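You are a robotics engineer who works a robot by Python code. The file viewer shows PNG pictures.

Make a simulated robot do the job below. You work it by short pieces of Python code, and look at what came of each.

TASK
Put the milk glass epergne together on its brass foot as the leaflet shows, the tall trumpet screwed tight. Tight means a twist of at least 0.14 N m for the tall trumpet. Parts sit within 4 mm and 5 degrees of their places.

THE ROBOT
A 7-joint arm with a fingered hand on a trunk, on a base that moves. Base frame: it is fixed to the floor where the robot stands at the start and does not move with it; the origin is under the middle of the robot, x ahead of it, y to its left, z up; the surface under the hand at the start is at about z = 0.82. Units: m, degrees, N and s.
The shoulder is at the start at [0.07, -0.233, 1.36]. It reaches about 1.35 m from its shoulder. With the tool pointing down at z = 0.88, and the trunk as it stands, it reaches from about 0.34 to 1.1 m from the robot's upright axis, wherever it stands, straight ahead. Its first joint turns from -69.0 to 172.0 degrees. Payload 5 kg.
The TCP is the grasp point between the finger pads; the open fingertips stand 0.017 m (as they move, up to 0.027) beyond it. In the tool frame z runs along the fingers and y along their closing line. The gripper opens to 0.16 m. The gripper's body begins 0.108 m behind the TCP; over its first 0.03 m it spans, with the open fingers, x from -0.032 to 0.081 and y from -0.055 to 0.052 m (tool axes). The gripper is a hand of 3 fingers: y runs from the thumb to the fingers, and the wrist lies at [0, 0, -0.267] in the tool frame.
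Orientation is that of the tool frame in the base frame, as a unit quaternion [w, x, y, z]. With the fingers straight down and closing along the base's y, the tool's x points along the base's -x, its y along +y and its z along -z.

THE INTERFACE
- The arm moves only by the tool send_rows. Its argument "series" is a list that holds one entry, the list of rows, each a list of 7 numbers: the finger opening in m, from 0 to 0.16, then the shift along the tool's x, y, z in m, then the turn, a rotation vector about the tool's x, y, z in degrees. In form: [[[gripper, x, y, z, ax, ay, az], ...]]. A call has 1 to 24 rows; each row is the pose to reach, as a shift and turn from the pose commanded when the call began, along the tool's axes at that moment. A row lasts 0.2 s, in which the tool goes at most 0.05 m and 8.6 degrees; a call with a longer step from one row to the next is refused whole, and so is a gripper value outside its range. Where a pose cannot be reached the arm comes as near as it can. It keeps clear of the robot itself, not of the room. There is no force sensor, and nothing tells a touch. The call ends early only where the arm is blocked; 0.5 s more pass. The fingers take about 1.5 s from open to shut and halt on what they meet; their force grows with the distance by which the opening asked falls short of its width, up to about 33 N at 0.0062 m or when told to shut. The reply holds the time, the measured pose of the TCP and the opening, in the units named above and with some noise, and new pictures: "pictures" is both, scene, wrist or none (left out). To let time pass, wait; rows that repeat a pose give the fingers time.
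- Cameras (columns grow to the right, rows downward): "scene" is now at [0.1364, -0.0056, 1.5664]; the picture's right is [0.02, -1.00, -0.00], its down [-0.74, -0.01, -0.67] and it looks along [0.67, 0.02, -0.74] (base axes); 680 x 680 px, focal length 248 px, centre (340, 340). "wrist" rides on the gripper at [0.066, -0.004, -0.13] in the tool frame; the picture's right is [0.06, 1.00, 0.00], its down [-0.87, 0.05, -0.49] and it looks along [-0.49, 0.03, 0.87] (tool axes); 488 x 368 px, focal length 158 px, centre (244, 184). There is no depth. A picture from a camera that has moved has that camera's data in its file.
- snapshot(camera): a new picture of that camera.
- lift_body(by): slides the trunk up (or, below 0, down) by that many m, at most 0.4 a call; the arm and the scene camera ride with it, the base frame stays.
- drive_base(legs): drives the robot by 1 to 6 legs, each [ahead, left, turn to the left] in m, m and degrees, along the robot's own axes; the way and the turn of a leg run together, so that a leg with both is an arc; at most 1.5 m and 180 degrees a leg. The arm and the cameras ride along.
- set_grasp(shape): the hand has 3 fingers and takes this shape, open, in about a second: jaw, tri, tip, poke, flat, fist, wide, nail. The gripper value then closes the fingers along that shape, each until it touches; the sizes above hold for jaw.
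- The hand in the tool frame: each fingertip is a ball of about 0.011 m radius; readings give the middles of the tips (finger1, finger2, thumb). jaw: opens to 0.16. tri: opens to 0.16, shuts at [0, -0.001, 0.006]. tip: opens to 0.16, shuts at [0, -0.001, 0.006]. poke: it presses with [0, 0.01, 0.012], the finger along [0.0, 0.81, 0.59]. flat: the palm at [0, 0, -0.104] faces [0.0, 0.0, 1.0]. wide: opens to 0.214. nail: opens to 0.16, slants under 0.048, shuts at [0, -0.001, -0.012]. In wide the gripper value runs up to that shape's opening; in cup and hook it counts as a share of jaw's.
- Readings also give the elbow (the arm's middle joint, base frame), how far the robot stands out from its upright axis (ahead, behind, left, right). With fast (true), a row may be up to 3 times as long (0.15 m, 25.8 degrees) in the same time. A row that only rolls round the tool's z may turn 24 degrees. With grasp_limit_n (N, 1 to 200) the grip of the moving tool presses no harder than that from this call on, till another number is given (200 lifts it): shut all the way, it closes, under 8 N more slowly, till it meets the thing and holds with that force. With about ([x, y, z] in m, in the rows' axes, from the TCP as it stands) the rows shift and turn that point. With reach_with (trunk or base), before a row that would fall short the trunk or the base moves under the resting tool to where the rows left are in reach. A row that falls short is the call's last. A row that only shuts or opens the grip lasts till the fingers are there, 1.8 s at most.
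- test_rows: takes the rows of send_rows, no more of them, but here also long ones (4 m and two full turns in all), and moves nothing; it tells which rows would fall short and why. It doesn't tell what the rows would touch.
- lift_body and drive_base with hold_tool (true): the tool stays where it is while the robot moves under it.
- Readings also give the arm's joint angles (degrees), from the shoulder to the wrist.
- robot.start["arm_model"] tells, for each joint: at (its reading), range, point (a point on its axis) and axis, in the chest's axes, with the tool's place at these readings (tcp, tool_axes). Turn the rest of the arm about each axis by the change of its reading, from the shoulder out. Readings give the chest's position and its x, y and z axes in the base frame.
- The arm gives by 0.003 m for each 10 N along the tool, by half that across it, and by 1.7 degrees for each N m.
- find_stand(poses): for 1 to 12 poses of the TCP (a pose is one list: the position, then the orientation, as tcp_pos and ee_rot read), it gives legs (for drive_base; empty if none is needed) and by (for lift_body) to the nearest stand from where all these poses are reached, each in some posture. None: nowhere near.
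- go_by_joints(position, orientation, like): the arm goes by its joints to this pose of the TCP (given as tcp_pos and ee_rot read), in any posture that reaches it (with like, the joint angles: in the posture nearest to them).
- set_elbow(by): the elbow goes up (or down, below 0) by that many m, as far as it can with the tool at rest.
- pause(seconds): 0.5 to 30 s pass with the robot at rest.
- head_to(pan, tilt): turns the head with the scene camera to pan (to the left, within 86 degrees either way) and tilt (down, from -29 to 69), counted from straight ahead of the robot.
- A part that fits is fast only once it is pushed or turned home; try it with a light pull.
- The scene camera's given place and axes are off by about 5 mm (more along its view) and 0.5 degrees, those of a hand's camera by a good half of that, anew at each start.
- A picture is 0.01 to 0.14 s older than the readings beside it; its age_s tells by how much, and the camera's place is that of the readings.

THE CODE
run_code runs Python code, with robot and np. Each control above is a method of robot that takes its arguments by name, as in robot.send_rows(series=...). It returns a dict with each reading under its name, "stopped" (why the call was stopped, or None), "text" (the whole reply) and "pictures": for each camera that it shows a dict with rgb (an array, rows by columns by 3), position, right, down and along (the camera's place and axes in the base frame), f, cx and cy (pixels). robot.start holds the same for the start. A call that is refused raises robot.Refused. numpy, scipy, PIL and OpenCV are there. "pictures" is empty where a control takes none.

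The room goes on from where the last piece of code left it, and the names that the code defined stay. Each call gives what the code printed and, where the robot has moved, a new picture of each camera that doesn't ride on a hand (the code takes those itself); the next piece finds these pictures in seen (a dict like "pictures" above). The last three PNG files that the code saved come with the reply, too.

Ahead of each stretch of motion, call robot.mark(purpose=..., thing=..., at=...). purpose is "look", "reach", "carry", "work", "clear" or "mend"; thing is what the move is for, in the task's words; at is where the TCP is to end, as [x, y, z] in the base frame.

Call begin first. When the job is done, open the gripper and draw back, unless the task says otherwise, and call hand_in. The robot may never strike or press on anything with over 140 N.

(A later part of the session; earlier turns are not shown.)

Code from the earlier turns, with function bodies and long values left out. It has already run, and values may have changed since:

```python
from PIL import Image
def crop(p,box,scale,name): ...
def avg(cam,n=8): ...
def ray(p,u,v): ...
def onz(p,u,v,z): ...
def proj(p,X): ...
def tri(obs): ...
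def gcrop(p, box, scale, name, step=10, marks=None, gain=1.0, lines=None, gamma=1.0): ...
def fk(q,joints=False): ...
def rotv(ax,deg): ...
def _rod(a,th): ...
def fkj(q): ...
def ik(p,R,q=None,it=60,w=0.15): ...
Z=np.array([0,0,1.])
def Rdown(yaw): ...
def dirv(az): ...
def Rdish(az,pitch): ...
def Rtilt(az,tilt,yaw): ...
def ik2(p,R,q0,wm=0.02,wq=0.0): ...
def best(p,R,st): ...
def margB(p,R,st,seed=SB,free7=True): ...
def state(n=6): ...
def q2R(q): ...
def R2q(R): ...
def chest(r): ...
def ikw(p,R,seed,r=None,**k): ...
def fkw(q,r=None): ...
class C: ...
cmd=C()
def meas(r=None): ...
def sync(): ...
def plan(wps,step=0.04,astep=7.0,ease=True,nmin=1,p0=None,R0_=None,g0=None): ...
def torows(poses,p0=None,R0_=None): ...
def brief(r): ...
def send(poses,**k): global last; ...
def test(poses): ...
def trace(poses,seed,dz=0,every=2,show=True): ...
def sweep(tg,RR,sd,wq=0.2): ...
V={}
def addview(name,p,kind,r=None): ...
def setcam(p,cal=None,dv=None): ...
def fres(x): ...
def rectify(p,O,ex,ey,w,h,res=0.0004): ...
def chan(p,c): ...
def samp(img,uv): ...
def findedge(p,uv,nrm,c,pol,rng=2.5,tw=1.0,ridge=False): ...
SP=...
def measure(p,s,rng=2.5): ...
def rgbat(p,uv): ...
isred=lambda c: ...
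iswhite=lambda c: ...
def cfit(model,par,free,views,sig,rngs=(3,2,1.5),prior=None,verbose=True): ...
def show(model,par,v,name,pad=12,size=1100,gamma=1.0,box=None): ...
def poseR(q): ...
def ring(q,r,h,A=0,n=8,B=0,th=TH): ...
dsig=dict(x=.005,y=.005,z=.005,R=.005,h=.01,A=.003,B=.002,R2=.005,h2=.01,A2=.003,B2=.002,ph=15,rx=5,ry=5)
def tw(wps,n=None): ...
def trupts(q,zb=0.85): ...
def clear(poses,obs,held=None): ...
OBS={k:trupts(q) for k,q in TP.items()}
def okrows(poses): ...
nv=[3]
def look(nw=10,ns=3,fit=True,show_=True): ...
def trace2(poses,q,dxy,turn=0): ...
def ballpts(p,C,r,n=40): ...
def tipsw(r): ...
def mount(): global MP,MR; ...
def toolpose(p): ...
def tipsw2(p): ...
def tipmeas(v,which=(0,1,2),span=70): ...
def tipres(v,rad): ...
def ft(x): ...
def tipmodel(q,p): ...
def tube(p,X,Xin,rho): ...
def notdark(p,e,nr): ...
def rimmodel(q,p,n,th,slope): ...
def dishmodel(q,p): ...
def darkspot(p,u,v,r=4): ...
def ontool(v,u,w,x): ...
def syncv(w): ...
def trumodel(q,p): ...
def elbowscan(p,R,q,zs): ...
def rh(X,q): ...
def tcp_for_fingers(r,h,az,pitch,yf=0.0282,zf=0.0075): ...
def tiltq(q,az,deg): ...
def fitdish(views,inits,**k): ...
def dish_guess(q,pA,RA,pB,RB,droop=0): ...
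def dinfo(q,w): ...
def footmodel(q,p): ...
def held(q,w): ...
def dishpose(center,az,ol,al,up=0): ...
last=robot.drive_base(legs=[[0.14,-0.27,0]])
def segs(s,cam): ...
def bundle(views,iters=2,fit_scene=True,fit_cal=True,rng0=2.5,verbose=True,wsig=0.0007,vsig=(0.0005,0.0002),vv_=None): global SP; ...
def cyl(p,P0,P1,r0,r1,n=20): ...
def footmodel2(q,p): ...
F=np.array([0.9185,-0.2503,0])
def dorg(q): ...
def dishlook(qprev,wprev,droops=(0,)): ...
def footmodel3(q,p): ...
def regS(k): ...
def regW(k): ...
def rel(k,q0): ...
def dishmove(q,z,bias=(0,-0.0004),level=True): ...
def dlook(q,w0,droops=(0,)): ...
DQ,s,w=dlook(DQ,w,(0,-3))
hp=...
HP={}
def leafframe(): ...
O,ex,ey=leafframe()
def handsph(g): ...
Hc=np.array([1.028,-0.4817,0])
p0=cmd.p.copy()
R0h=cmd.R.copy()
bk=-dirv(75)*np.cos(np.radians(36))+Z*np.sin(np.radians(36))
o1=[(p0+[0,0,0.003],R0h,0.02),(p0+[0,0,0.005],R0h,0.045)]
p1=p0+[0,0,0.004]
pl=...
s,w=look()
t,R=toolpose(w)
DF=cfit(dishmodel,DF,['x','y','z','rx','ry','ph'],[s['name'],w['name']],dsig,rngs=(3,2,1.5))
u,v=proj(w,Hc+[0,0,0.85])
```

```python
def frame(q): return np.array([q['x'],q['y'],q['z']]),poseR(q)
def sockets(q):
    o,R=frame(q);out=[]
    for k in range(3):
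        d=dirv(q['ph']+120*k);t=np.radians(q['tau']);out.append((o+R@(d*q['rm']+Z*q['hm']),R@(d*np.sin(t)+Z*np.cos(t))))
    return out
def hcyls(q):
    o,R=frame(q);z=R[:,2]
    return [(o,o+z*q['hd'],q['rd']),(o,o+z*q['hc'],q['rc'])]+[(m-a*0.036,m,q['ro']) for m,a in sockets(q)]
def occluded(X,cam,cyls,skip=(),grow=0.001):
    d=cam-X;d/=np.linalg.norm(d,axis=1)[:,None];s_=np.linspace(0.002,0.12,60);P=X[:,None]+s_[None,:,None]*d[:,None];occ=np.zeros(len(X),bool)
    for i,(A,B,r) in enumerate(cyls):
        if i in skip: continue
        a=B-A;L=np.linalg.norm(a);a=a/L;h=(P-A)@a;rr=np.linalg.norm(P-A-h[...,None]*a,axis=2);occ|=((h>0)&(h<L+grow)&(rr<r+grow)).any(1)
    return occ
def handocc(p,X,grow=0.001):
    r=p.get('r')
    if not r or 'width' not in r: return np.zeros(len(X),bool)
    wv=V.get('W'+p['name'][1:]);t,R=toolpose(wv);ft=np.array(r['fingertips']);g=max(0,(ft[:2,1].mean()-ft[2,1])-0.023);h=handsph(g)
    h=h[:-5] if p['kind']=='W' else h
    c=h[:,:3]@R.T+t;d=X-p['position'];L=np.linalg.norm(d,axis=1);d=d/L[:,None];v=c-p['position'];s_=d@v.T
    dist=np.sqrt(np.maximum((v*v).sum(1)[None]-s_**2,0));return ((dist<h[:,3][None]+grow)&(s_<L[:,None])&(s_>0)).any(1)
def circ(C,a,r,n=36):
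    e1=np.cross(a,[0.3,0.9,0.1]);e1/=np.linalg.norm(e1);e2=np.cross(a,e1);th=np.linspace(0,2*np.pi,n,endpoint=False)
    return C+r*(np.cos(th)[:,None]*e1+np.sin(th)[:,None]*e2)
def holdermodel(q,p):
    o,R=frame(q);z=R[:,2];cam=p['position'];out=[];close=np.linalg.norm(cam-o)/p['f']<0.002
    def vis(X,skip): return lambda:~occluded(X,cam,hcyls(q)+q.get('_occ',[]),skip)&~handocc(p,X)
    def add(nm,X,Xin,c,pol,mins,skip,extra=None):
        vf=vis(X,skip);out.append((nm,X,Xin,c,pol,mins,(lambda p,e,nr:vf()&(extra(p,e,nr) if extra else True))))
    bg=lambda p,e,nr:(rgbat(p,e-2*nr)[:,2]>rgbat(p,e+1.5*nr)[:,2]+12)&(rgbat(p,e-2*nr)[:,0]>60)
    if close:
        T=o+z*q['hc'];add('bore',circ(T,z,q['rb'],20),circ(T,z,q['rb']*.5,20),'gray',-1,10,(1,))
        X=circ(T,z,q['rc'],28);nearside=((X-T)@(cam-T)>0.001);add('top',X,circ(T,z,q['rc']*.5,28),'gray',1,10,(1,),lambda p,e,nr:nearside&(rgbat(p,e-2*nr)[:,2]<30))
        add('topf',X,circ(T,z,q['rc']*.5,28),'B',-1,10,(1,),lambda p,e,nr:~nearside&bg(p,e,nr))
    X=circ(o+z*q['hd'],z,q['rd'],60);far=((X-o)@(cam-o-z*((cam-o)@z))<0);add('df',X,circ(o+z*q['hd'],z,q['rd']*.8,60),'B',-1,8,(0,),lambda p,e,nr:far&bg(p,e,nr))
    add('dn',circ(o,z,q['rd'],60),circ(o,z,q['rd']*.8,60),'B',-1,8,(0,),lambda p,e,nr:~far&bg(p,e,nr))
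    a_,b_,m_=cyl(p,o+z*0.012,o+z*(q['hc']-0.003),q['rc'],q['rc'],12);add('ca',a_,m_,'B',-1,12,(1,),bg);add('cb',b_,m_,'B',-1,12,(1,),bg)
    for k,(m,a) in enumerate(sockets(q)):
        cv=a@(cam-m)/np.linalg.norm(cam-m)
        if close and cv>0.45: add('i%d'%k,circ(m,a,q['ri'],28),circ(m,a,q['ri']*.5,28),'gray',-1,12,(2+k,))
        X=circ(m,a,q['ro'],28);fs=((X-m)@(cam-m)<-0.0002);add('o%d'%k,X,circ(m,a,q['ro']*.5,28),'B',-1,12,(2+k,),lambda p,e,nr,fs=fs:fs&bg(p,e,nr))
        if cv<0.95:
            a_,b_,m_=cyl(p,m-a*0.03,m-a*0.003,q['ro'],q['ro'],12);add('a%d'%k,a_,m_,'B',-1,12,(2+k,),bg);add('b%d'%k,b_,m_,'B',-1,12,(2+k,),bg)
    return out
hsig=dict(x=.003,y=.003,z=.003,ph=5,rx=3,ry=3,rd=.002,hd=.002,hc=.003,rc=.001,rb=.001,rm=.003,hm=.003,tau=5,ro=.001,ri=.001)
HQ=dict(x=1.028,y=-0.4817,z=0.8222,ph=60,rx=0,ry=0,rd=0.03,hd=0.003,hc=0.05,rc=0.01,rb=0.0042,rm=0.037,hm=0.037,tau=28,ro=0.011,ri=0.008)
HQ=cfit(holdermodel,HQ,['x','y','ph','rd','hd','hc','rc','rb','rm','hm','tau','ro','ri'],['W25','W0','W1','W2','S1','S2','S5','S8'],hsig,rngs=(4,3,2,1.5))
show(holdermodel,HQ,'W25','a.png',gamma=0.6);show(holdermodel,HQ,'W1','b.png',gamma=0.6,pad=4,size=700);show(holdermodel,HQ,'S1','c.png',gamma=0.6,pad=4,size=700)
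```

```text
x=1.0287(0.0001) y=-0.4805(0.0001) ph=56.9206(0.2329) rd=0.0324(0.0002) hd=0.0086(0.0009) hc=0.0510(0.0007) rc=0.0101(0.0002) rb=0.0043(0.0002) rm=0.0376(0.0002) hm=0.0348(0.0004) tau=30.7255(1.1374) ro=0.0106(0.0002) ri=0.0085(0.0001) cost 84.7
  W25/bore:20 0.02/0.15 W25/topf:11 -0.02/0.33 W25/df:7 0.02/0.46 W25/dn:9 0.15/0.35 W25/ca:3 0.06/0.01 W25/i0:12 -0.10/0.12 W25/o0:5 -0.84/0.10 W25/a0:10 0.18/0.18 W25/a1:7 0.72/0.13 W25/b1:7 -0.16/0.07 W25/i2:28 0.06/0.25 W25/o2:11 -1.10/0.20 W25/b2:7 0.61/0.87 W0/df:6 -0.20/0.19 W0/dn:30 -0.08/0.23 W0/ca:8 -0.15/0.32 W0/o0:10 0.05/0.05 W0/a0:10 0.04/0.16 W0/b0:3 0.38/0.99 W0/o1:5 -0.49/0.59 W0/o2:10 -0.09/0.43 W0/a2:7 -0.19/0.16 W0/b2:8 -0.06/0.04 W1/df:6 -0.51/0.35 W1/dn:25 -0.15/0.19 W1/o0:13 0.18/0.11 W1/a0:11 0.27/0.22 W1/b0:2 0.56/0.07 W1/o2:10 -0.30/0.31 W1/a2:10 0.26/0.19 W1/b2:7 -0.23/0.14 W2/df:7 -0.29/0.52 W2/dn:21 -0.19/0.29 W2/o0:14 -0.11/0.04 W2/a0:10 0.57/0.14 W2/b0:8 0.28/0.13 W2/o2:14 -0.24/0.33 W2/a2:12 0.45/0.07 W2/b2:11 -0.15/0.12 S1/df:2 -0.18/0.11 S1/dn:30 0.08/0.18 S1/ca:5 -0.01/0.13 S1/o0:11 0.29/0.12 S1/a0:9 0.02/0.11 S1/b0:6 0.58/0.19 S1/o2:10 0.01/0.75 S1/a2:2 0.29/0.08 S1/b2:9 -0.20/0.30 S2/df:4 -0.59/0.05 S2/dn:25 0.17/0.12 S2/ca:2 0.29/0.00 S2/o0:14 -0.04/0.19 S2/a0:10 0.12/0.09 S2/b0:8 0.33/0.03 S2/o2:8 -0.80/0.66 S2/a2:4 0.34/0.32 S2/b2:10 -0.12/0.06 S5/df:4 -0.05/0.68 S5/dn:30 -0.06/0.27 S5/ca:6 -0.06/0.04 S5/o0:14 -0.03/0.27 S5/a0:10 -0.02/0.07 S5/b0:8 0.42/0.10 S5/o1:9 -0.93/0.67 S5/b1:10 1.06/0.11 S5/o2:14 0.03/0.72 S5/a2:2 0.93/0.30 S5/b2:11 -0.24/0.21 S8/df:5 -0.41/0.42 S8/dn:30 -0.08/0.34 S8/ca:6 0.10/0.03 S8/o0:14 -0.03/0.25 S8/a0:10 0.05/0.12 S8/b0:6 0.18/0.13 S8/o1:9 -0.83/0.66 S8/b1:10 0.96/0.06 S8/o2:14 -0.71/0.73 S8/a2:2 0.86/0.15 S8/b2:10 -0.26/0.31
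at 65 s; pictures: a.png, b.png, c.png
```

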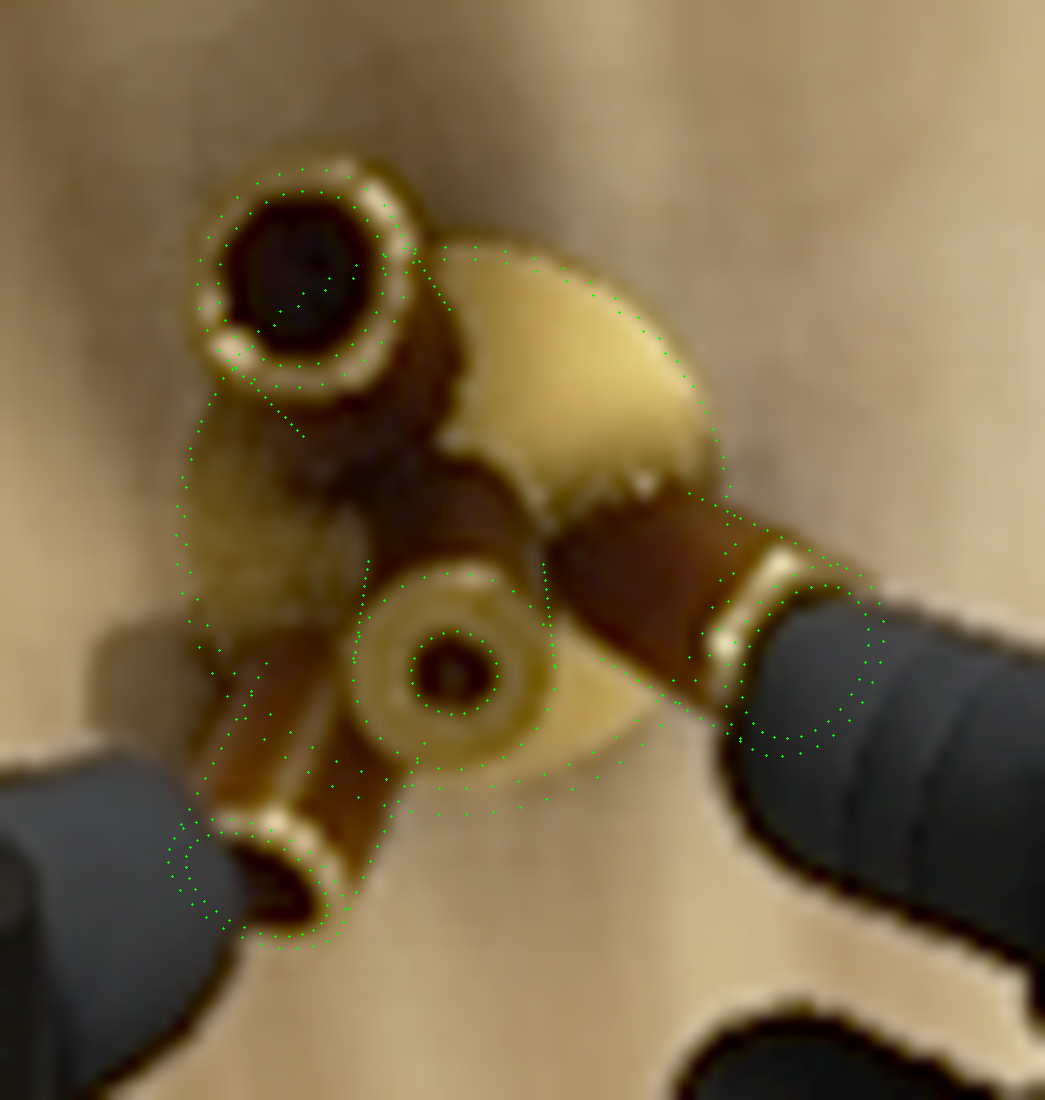

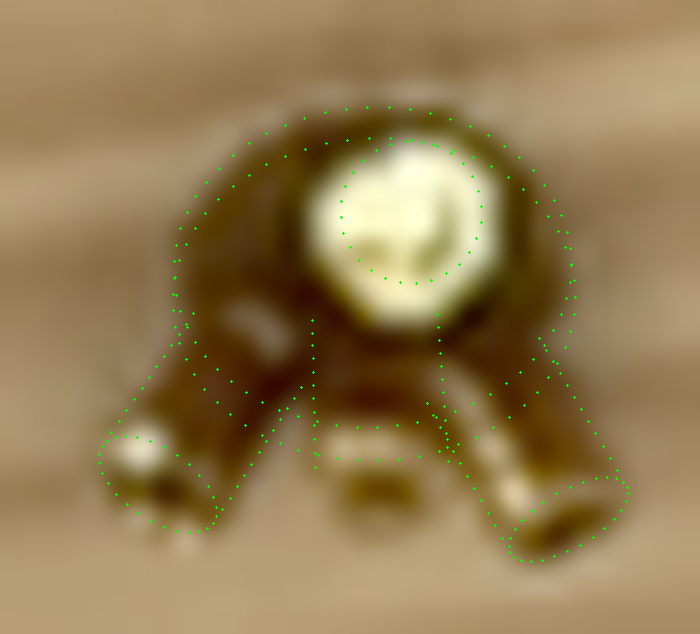

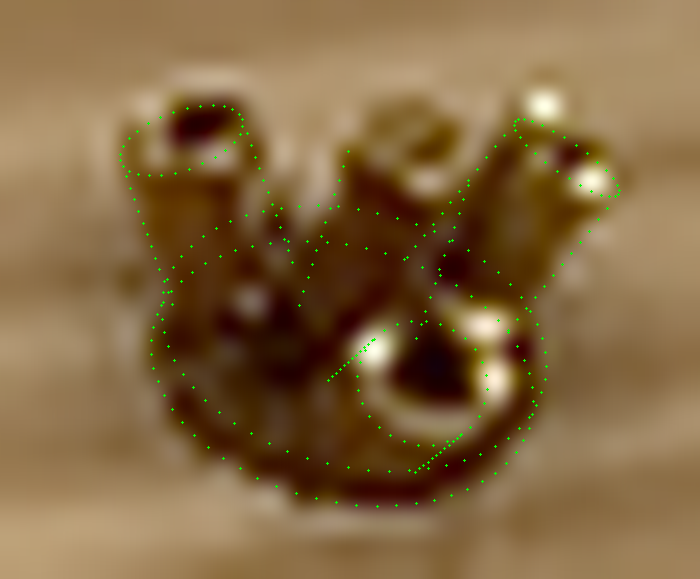

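```python
Hc=np.array([HQ['x'],HQ['y'],0]);Rh=Rdown(87)
GH=Hc+[0,0,0.8222+0.045+0.006]-Rh@[0,0.0025,0]
print('tool-cmd',np.round((t-cmd.p)*1000,1))
robot.mark(purpose='reach',thing='holder',at=[float(x) for x in GH])
send(plan([(GH+[0,0,0.021],Rh,0.022)],step=0.015));print(last['fingertips'])
s,w=look(show_=False);t,R=toolpose(w)
q=cfit(holdermodel,HQ,['x','y','z','ph'],[w['name']],hsig,rngs=(3,2,1.5))
def intool(X,w): t,R=toolpose(w);return (np.asarray(X)-t)@R
print('tube top in tool',intool(dorg(q)+Z*q['hc'],w))
show(holdermodel,q,w['name'],'a.png',gamma=0.6,pad=20)
```

```text
tool-cmd [-0.5 -2.9  0.5]
t 66.8 stopped None tcp [ 1.0313 -0.4834  0.8951] err mm [ 0.1 -2.8  0.9] rot err [-0.    0.    0.25] w 0.022 q [85.5, 32.5, -117.9, 73.3, -59.8, 4.2, -43.9] trunk [-0.913, 0.027]
[[0.0142, 0.0222, 0.0074], [-0.0152, 0.0216, 0.0072], [0.0002, -0.0228, 0.0051]]
views 26
x=1.0285(0.0001) y=-0.4779(0.0002) z=0.8224(0.0004) ph=57.1606(0.1883) cost 24.5
  W26/bore:19 0.10/0.19 W26/topf:12 -0.07/0.32 W26/df:2 -0.25/0.69 W26/dn:2 0.65/0.10 W26/ca:6 0.03/0.14 W26/i0:21 0.16/0.25 W26/o0:10 -0.45/0.27 W26/a0:8 0.13/0.18 W26/i2:27 0.10/0.30 W26/o2:2 -1.01/0.32 W26/b2:4 -1.09/0.09
tube top in tool [-0.0035  0.002   0.0198]
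at 67 s; pictures: scene, a.png
```

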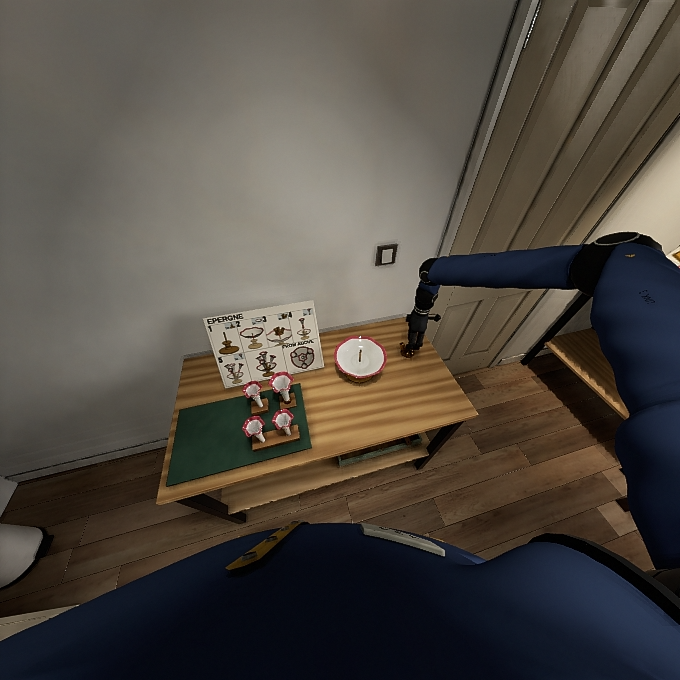

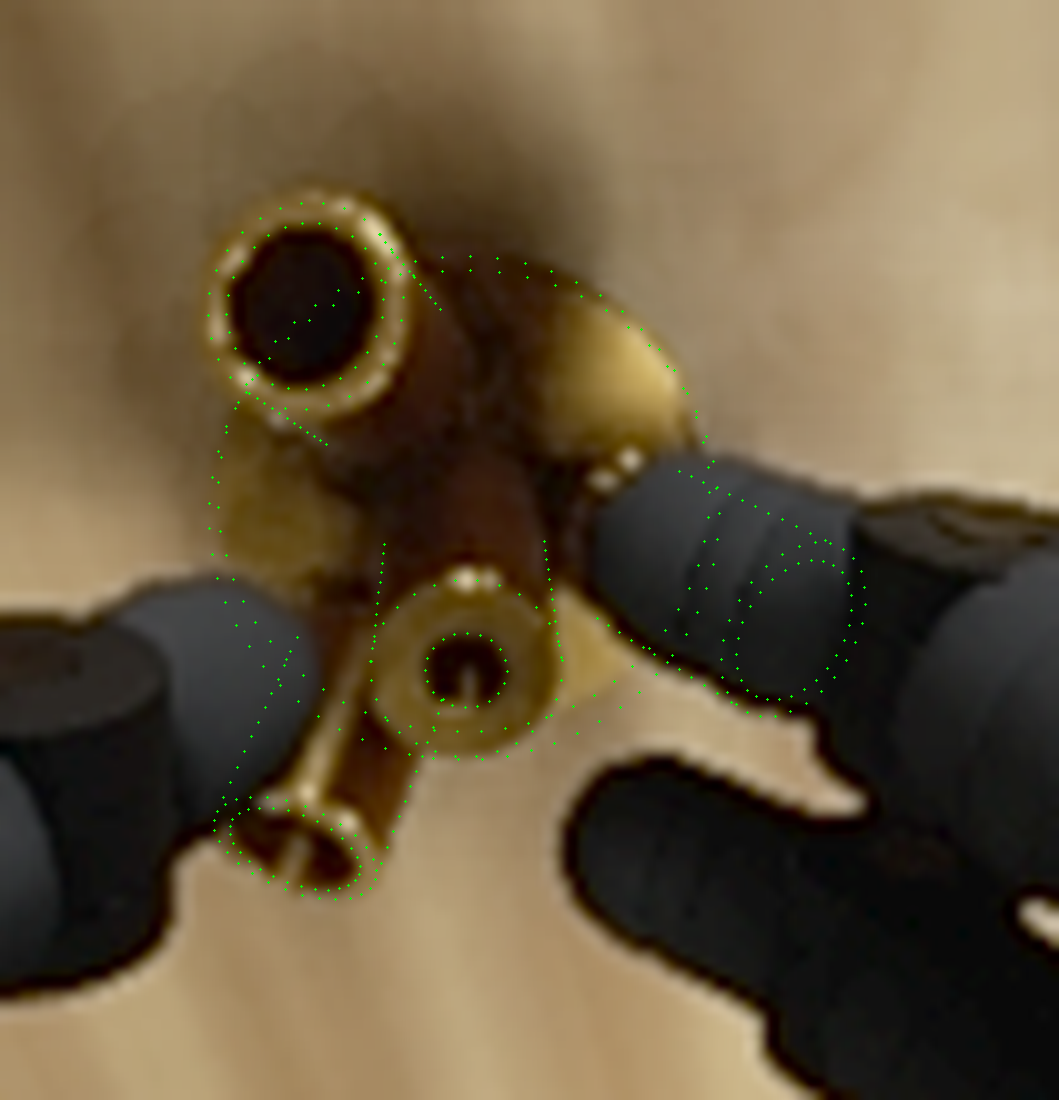

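```python
Rc_=cmd.R;a=cmd.p+Rc_@[-0.0035,-0.0005,0.003];b=cmd.p+Rc_@[-0.0035,-0.0005,0.0195]
send([(a,Rc_,0.022)]+plan([(b,Rc_,0.022)],step=0.006,p0=a))
s,w=look(show_=False)
q=cfit(holdermodel,q,['x','y','z','ph'],[w['name']],hsig,rngs=(4,3,2,1.5),verbose=False)
tt=intool(dorg(q)+Z*q['hc'],w);print('tube top in tool',tt,last['fingertips'])
if abs(tt[0])<0.002 and abs(tt[1]-0.0025)<0.002:
    send([(cmd.p,cmd.R,0.0)],grasp_limit_n=16);print(last['fingertips'])
    s,w=look(show_=False)
    q=cfit(holdermodel,q,['x','y','z','rx','ry','ph'],[w['name']],hsig,rngs=(4,3,2,1.5))
    print('tube top in tool',intool(dorg(q)+poseR(q)[:,2]*q['hc'],w))
show(holdermodel,q,w['name'],'a.png',gamma=0.6,pad=20)
```

```text
t 68.2 stopped None tcp [ 1.0318 -0.4778  0.8735] err mm [-0.1 -0.6 -1.2] rot err [ 0.08 -0.08  0.25] w 0.022 q [84.0, 31.6, -117.9, 71.8, -58.8, 4.0, -44.3] trunk [-0.913, 0.027]
views 27
tube top in tool [ 0.0011  0.0024 -0.0001] [[0.0142, 0.0222, 0.0074], [-0.0152, 0.0216, 0.0072], [0.0002, -0.0228, 0.0051]]
t 69.3 stopped None tcp [ 1.0317 -0.4779  0.8736] err mm [-0.2 -0.7 -1.1] rot err [ 0.08 -0.08  0.25] w 0.0082 q [84.0, 31.6, -117.9, 71.8, -58.8, 3.9, -44.3] trunk [-0.913, 0.027]
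[[0.0148, 0.0159, 0.007], [-0.014, 0.01, 0.0065], [0.0004, -0.0182, 0.0054]]
views 28
x=1.0285(0.0002) y=-0.4805(0.0002) z=0.8232(0.0004) rx=-0.1977(0.2835) ry=0.3546(0.3533) ph=57.0720(0.1715) cost 19.5
  W28/bore:20 0.15/0.18 W28/topf:5 0.04/0.51 W28/dn:4 -0.05/0.42 W28/ca:2 0.16/0.06 W28/i0:18 0.22/0.28 W28/o0:9 -0.20/0.21 W28/a0:6 0.09/0.22 W28/i2:25 0.03/0.39 W28/b2:4 -1.09/0.13
tube top in tool [ 0.0012  0.0022 -0.0006]
at 69 s; pictures: scene, a.png
```

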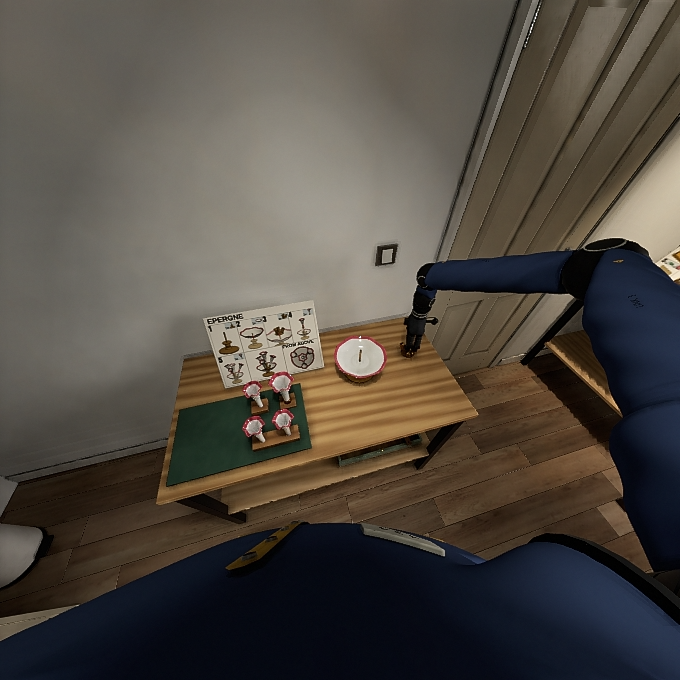

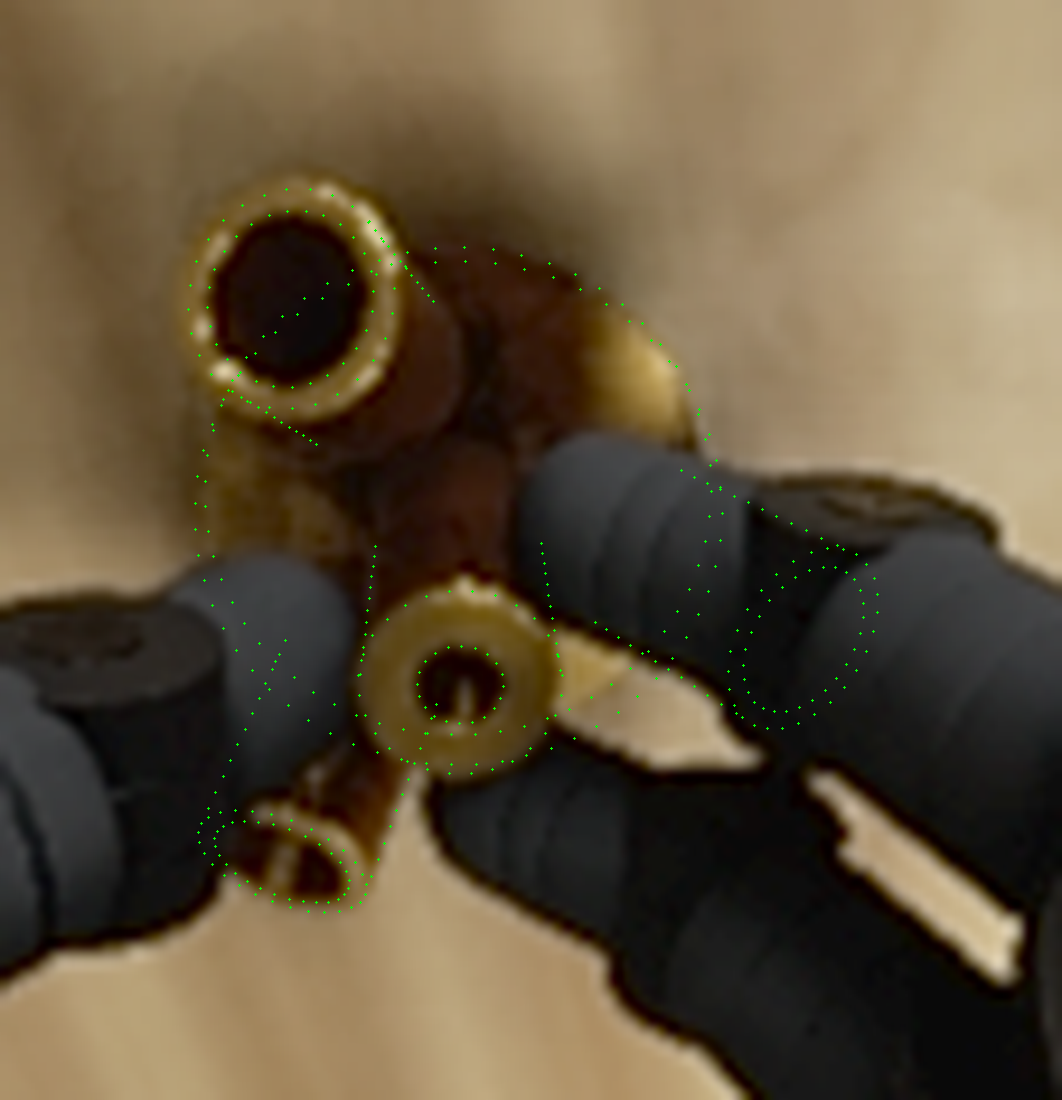

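```python
robot.mark(purpose='carry',thing='holder',at=[0.921,-0.25,0.945])
def carry(q,w0,w1):
    pA,RA=toolpose(w0);pB,RB=toolpose(w1);return dish_guess(q,pA,RA,pB,RB,0)
def hinfo(q,w):
    t,R=toolpose(w);z=poseR(q)[:,2];print('origin in tool',intool(dorg(q),w),'top',intool(dorg(q)+z*q['hc'],w),'axis in tool',R.T@z,'tilt',round(q['rx'],2),round(q['ry'],2),'ph',round(q['ph'],1))
w0=w;H1=q;hinfo(q,w)
send(plan([(cmd.p+[0,0,0.022],cmd.R,0)],step=0.008));print(last['fingertips'])
s,w=look(show_=False)
H2=cfit(holdermodel,carry(H1,w0,w),['x','y','z','rx','ry','ph'],[w['name']],hsig,rngs=(4,3,2,1.5));hinfo(H2,w)
show(holdermodel,H2,w['name'],'a.png',gamma=0.6,pad=20)
```

```text
origin in tool [0.0013 0.0025 0.0504] top [ 0.0012  0.0022 -0.0006] axis in tool [-0.0013 -0.0077 -1.    ] tilt -0.2 0.35 ph 57.1
t 70.7 stopped None tcp [ 1.0322 -0.4786  0.8971] err mm [ 0.3 -1.4  0.4] rot err [ 0.08 -0.08  0.25] w 0.0077 q [85.5, 32.4, -117.3, 73.4, -60.2, 4.0, -43.8] trunk [-0.913, 0.027]
[[0.0153, 0.0153, 0.0068], [-0.015, 0.0079, 0.004], [-0.001, -0.014, 0.0044]]
views 29
x=1.0298(0.0003) y=-0.4769(0.0002) z=0.8464(0.0004) rx=2.8009(0.3096) ry=-3.3549(0.4291) ph=48.0960(0.1577) cost 15.6
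  W29/bore:11 0.25/0.24 W29/topf:4 0.00/0.20 W29/dn:4 0.05/0.14 W29/i0:11 0.16/0.33 W29/o0:5 -0.29/0.40 W29/a0:8 0.14/0.24 W29/b1:2 0.11/0.05 W29/i2:25 0.19/0.20 W29/o2:3 -0.96/0.09
origin in tool [-0.0016  0.0014  0.0507] top [ 0.0011  0.0042 -0.0001] axis in tool [ 0.0542  0.0533 -0.9971] tilt 2.8 -3.35 ph 48.1
at 71 s; pictures: scene, a.png
```

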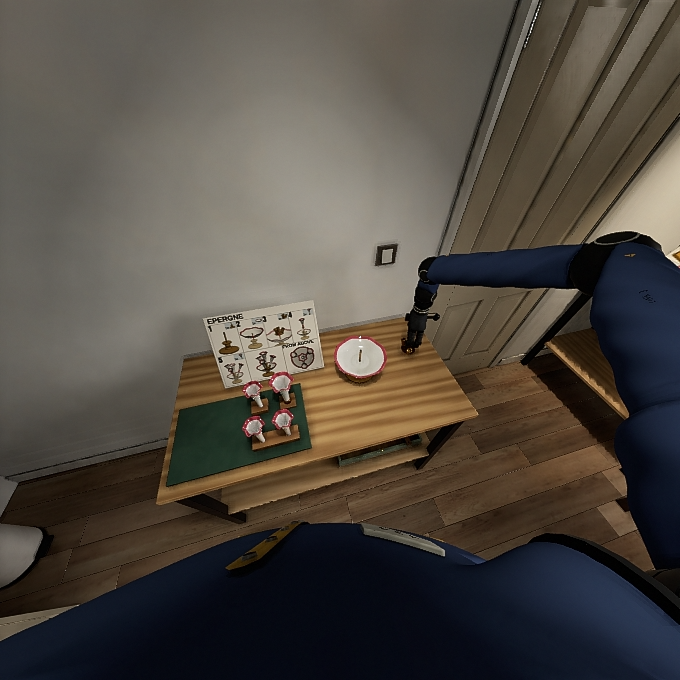

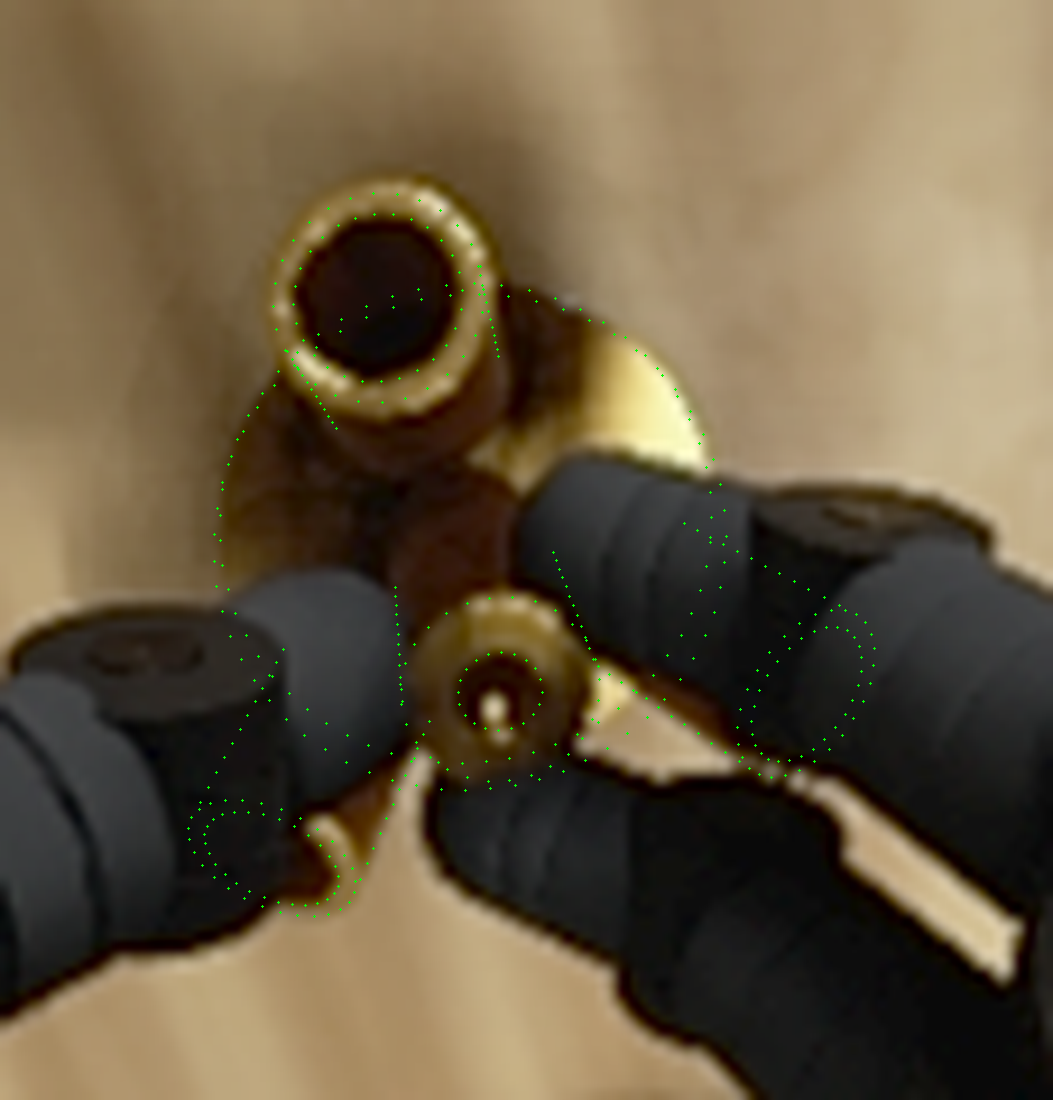

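```python
w0=w;last=robot.pause(seconds=1.5);print(last['fingertips'],last['width'])
s,w=look(show_=False)
H3=cfit(holdermodel,carry(H2,w0,w),['x','y','z','rx','ry','ph'],[w['name']],hsig,rngs=(3,2,1.5));hinfo(H3,w)
print(np.abs(w['f32']-w0['f32'])[120:200,200:300].mean())
gcrop(w,(200,115,300,205),11,'a.png',step=0,gamma=0.45)
```

```text
[[0.0153, 0.0153, 0.0068], [-0.015, 0.0079, 0.004], [-0.001, -0.014, 0.0044]] 0.0077
views 30
x=1.0297(0.0003) y=-0.4770(0.0002) z=0.8464(0.0004) rx=2.8054(0.3154) ry=-3.2198(0.4341) ph=48.0901(0.1598) cost 20.5
  W30/bore:12 0.16/0.26 W30/topf:4 -0.01/0.20 W30/dn:5 0.18/0.42 W30/i0:11 0.18/0.35 W30/o0:5 -0.34/0.35 W30/a0:8 0.11/0.22 W30/b1:2 0.20/0.13 W30/i2:27 0.19/0.29 W30/o2:4 -0.93/0.12
origin in tool [-0.0016  0.0015  0.0506] top [ 0.0012  0.0042 -0.0002] axis in tool [ 0.0546  0.0514 -0.9972] tilt 2.81 -3.22 ph 48.1
0.8956042
at 72 s; pictures: scene, a.png
```

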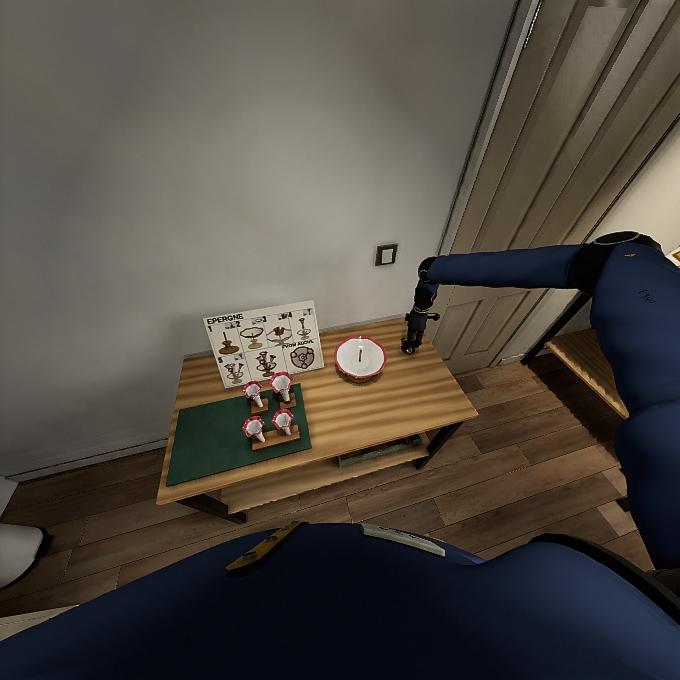

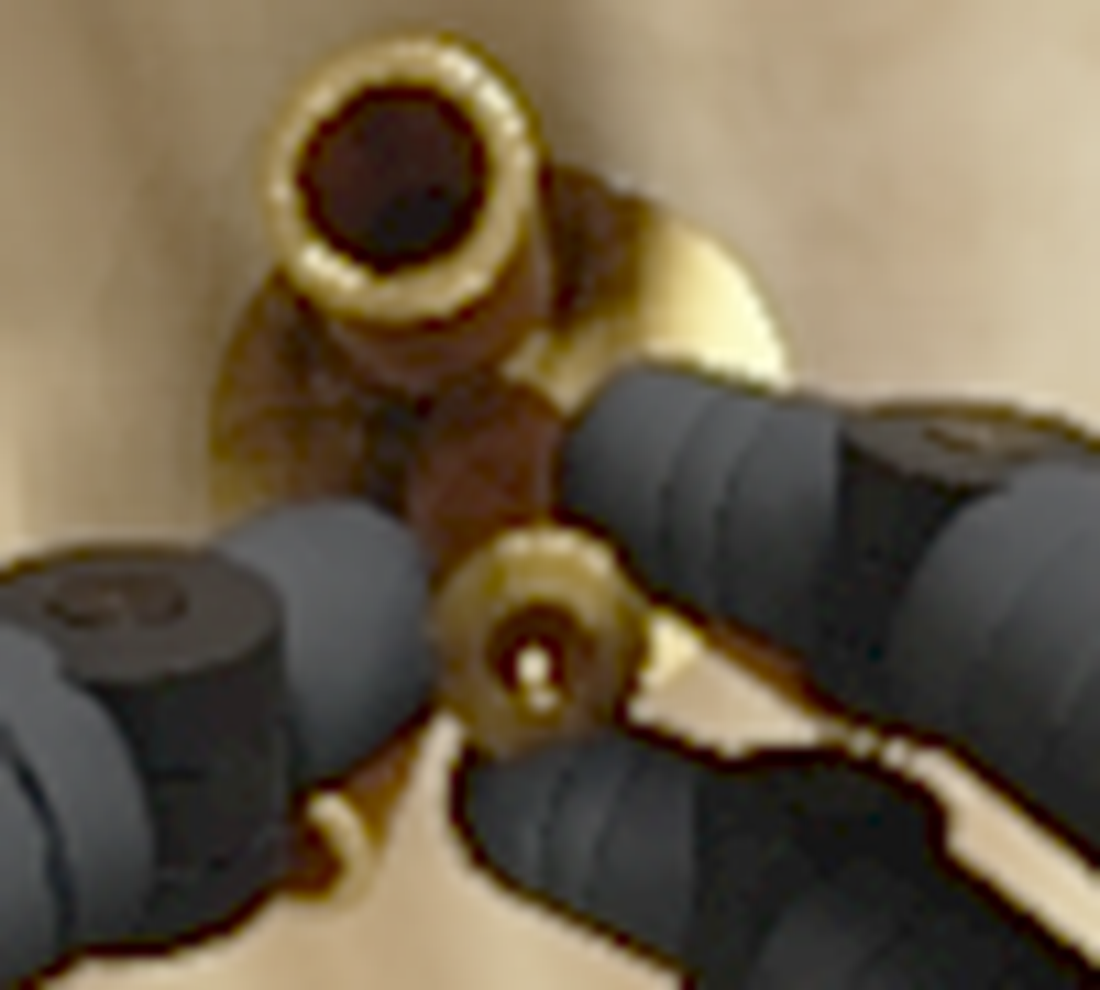

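```python
def fullR(q): return poseR(q)@rotv(Z,q['ph'])
def grip_of(q,w):
    t,R=toolpose(w);return R.T@(dorg(q)-t),R.T@fullR(q)
def tcp_for(o,Robj,g):
    R=Robj@g[1].T;return np.asarray(o,float)-R@g[0],R
gH=grip_of(H3,w)
a=tcp_for(Hc+[-0.005,0.01,0.93],rotv(Z,54),gH);b=tcp_for(F+[0.035,-0.07,0.99],rotv(Z,70),gH);c_=tcp_for(F+[0,0,0.985],rotv(Z,76),gH)
pl=plan([a+(0,),b+(0,),c_+(0,)],step=0.025,astep=4);print(len(pl),okrows(pl+[tcp_for(F+[0,0,0.893],rotv(Z,76),gH)+(0,)]))
hh=np.array([list(gH[0])+[0.034]]);clear(pl,{'dish':OBS['dish']},hh)
w0=w;send(pl);print(last['fingertips'])
s,w=look();regS(nv[0])
H4=cfit(holdermodel,carry(H3,w0,w),['x','y','z','rx','ry','ph'],[w['name']],hsig,rngs=(3,2,1.5));hinfo(H4,w)
show(holdermodel,H4,w['name'],'a.png',gamma=0.6,pad=20)
u,v=proj(s,F+[0,0,0.96]);gcrop(s,(int(u-35),int(v-35),int(u+35),int(v+35)),14,'b.png',step=0,gamma=0.7)
```

```text
16 OK
{'dish': (0.02, 9)}
t 75.9 stopped None tcp [ 0.9231 -0.2498  1.0358] err mm [ 1.3 -2.3  0.3] rot err [-0.24  0.2   0.31] w 0.0067 q [96.9, 20.7, -115.7, 94.9, -70.9, 4.2, -41.8] trunk [-0.913, 0.027]
[[0.0153, 0.0153, 0.0068], [-0.0154, 0.0073, 0.0055], [-0.001, -0.014, 0.0044]]
views 31
x=0.9205(0.0001) y=-0.2542(0.0002) z=0.9844(0.0004) rx=-0.7689(0.2268) ry=-1.4053(0.2729) ph=75.5415(0.1737) cost 21.3
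  W31/bore:9 0.07/0.16 W31/topf:4 -0.09/0.14 W31/dn:16 -0.07/0.29 W31/i0:4 0.62/0.45 W31/o0:5 -0.00/0.08 W31/a0:7 0.03/0.13 W31/i2:23 0.11/0.29 W31/o2:11 0.90/0.34 W31/b2:5 -0.61/0.38
origin in tool [-0.0007  0.0008  0.051 ] top [0.0012 0.0042 0.0002] axis in tool [ 0.0366  0.0675 -0.997 ] tilt -0.77 -1.41 ph 75.5
at 76 s; pictures: scene, w.png, a.png, b.png
```

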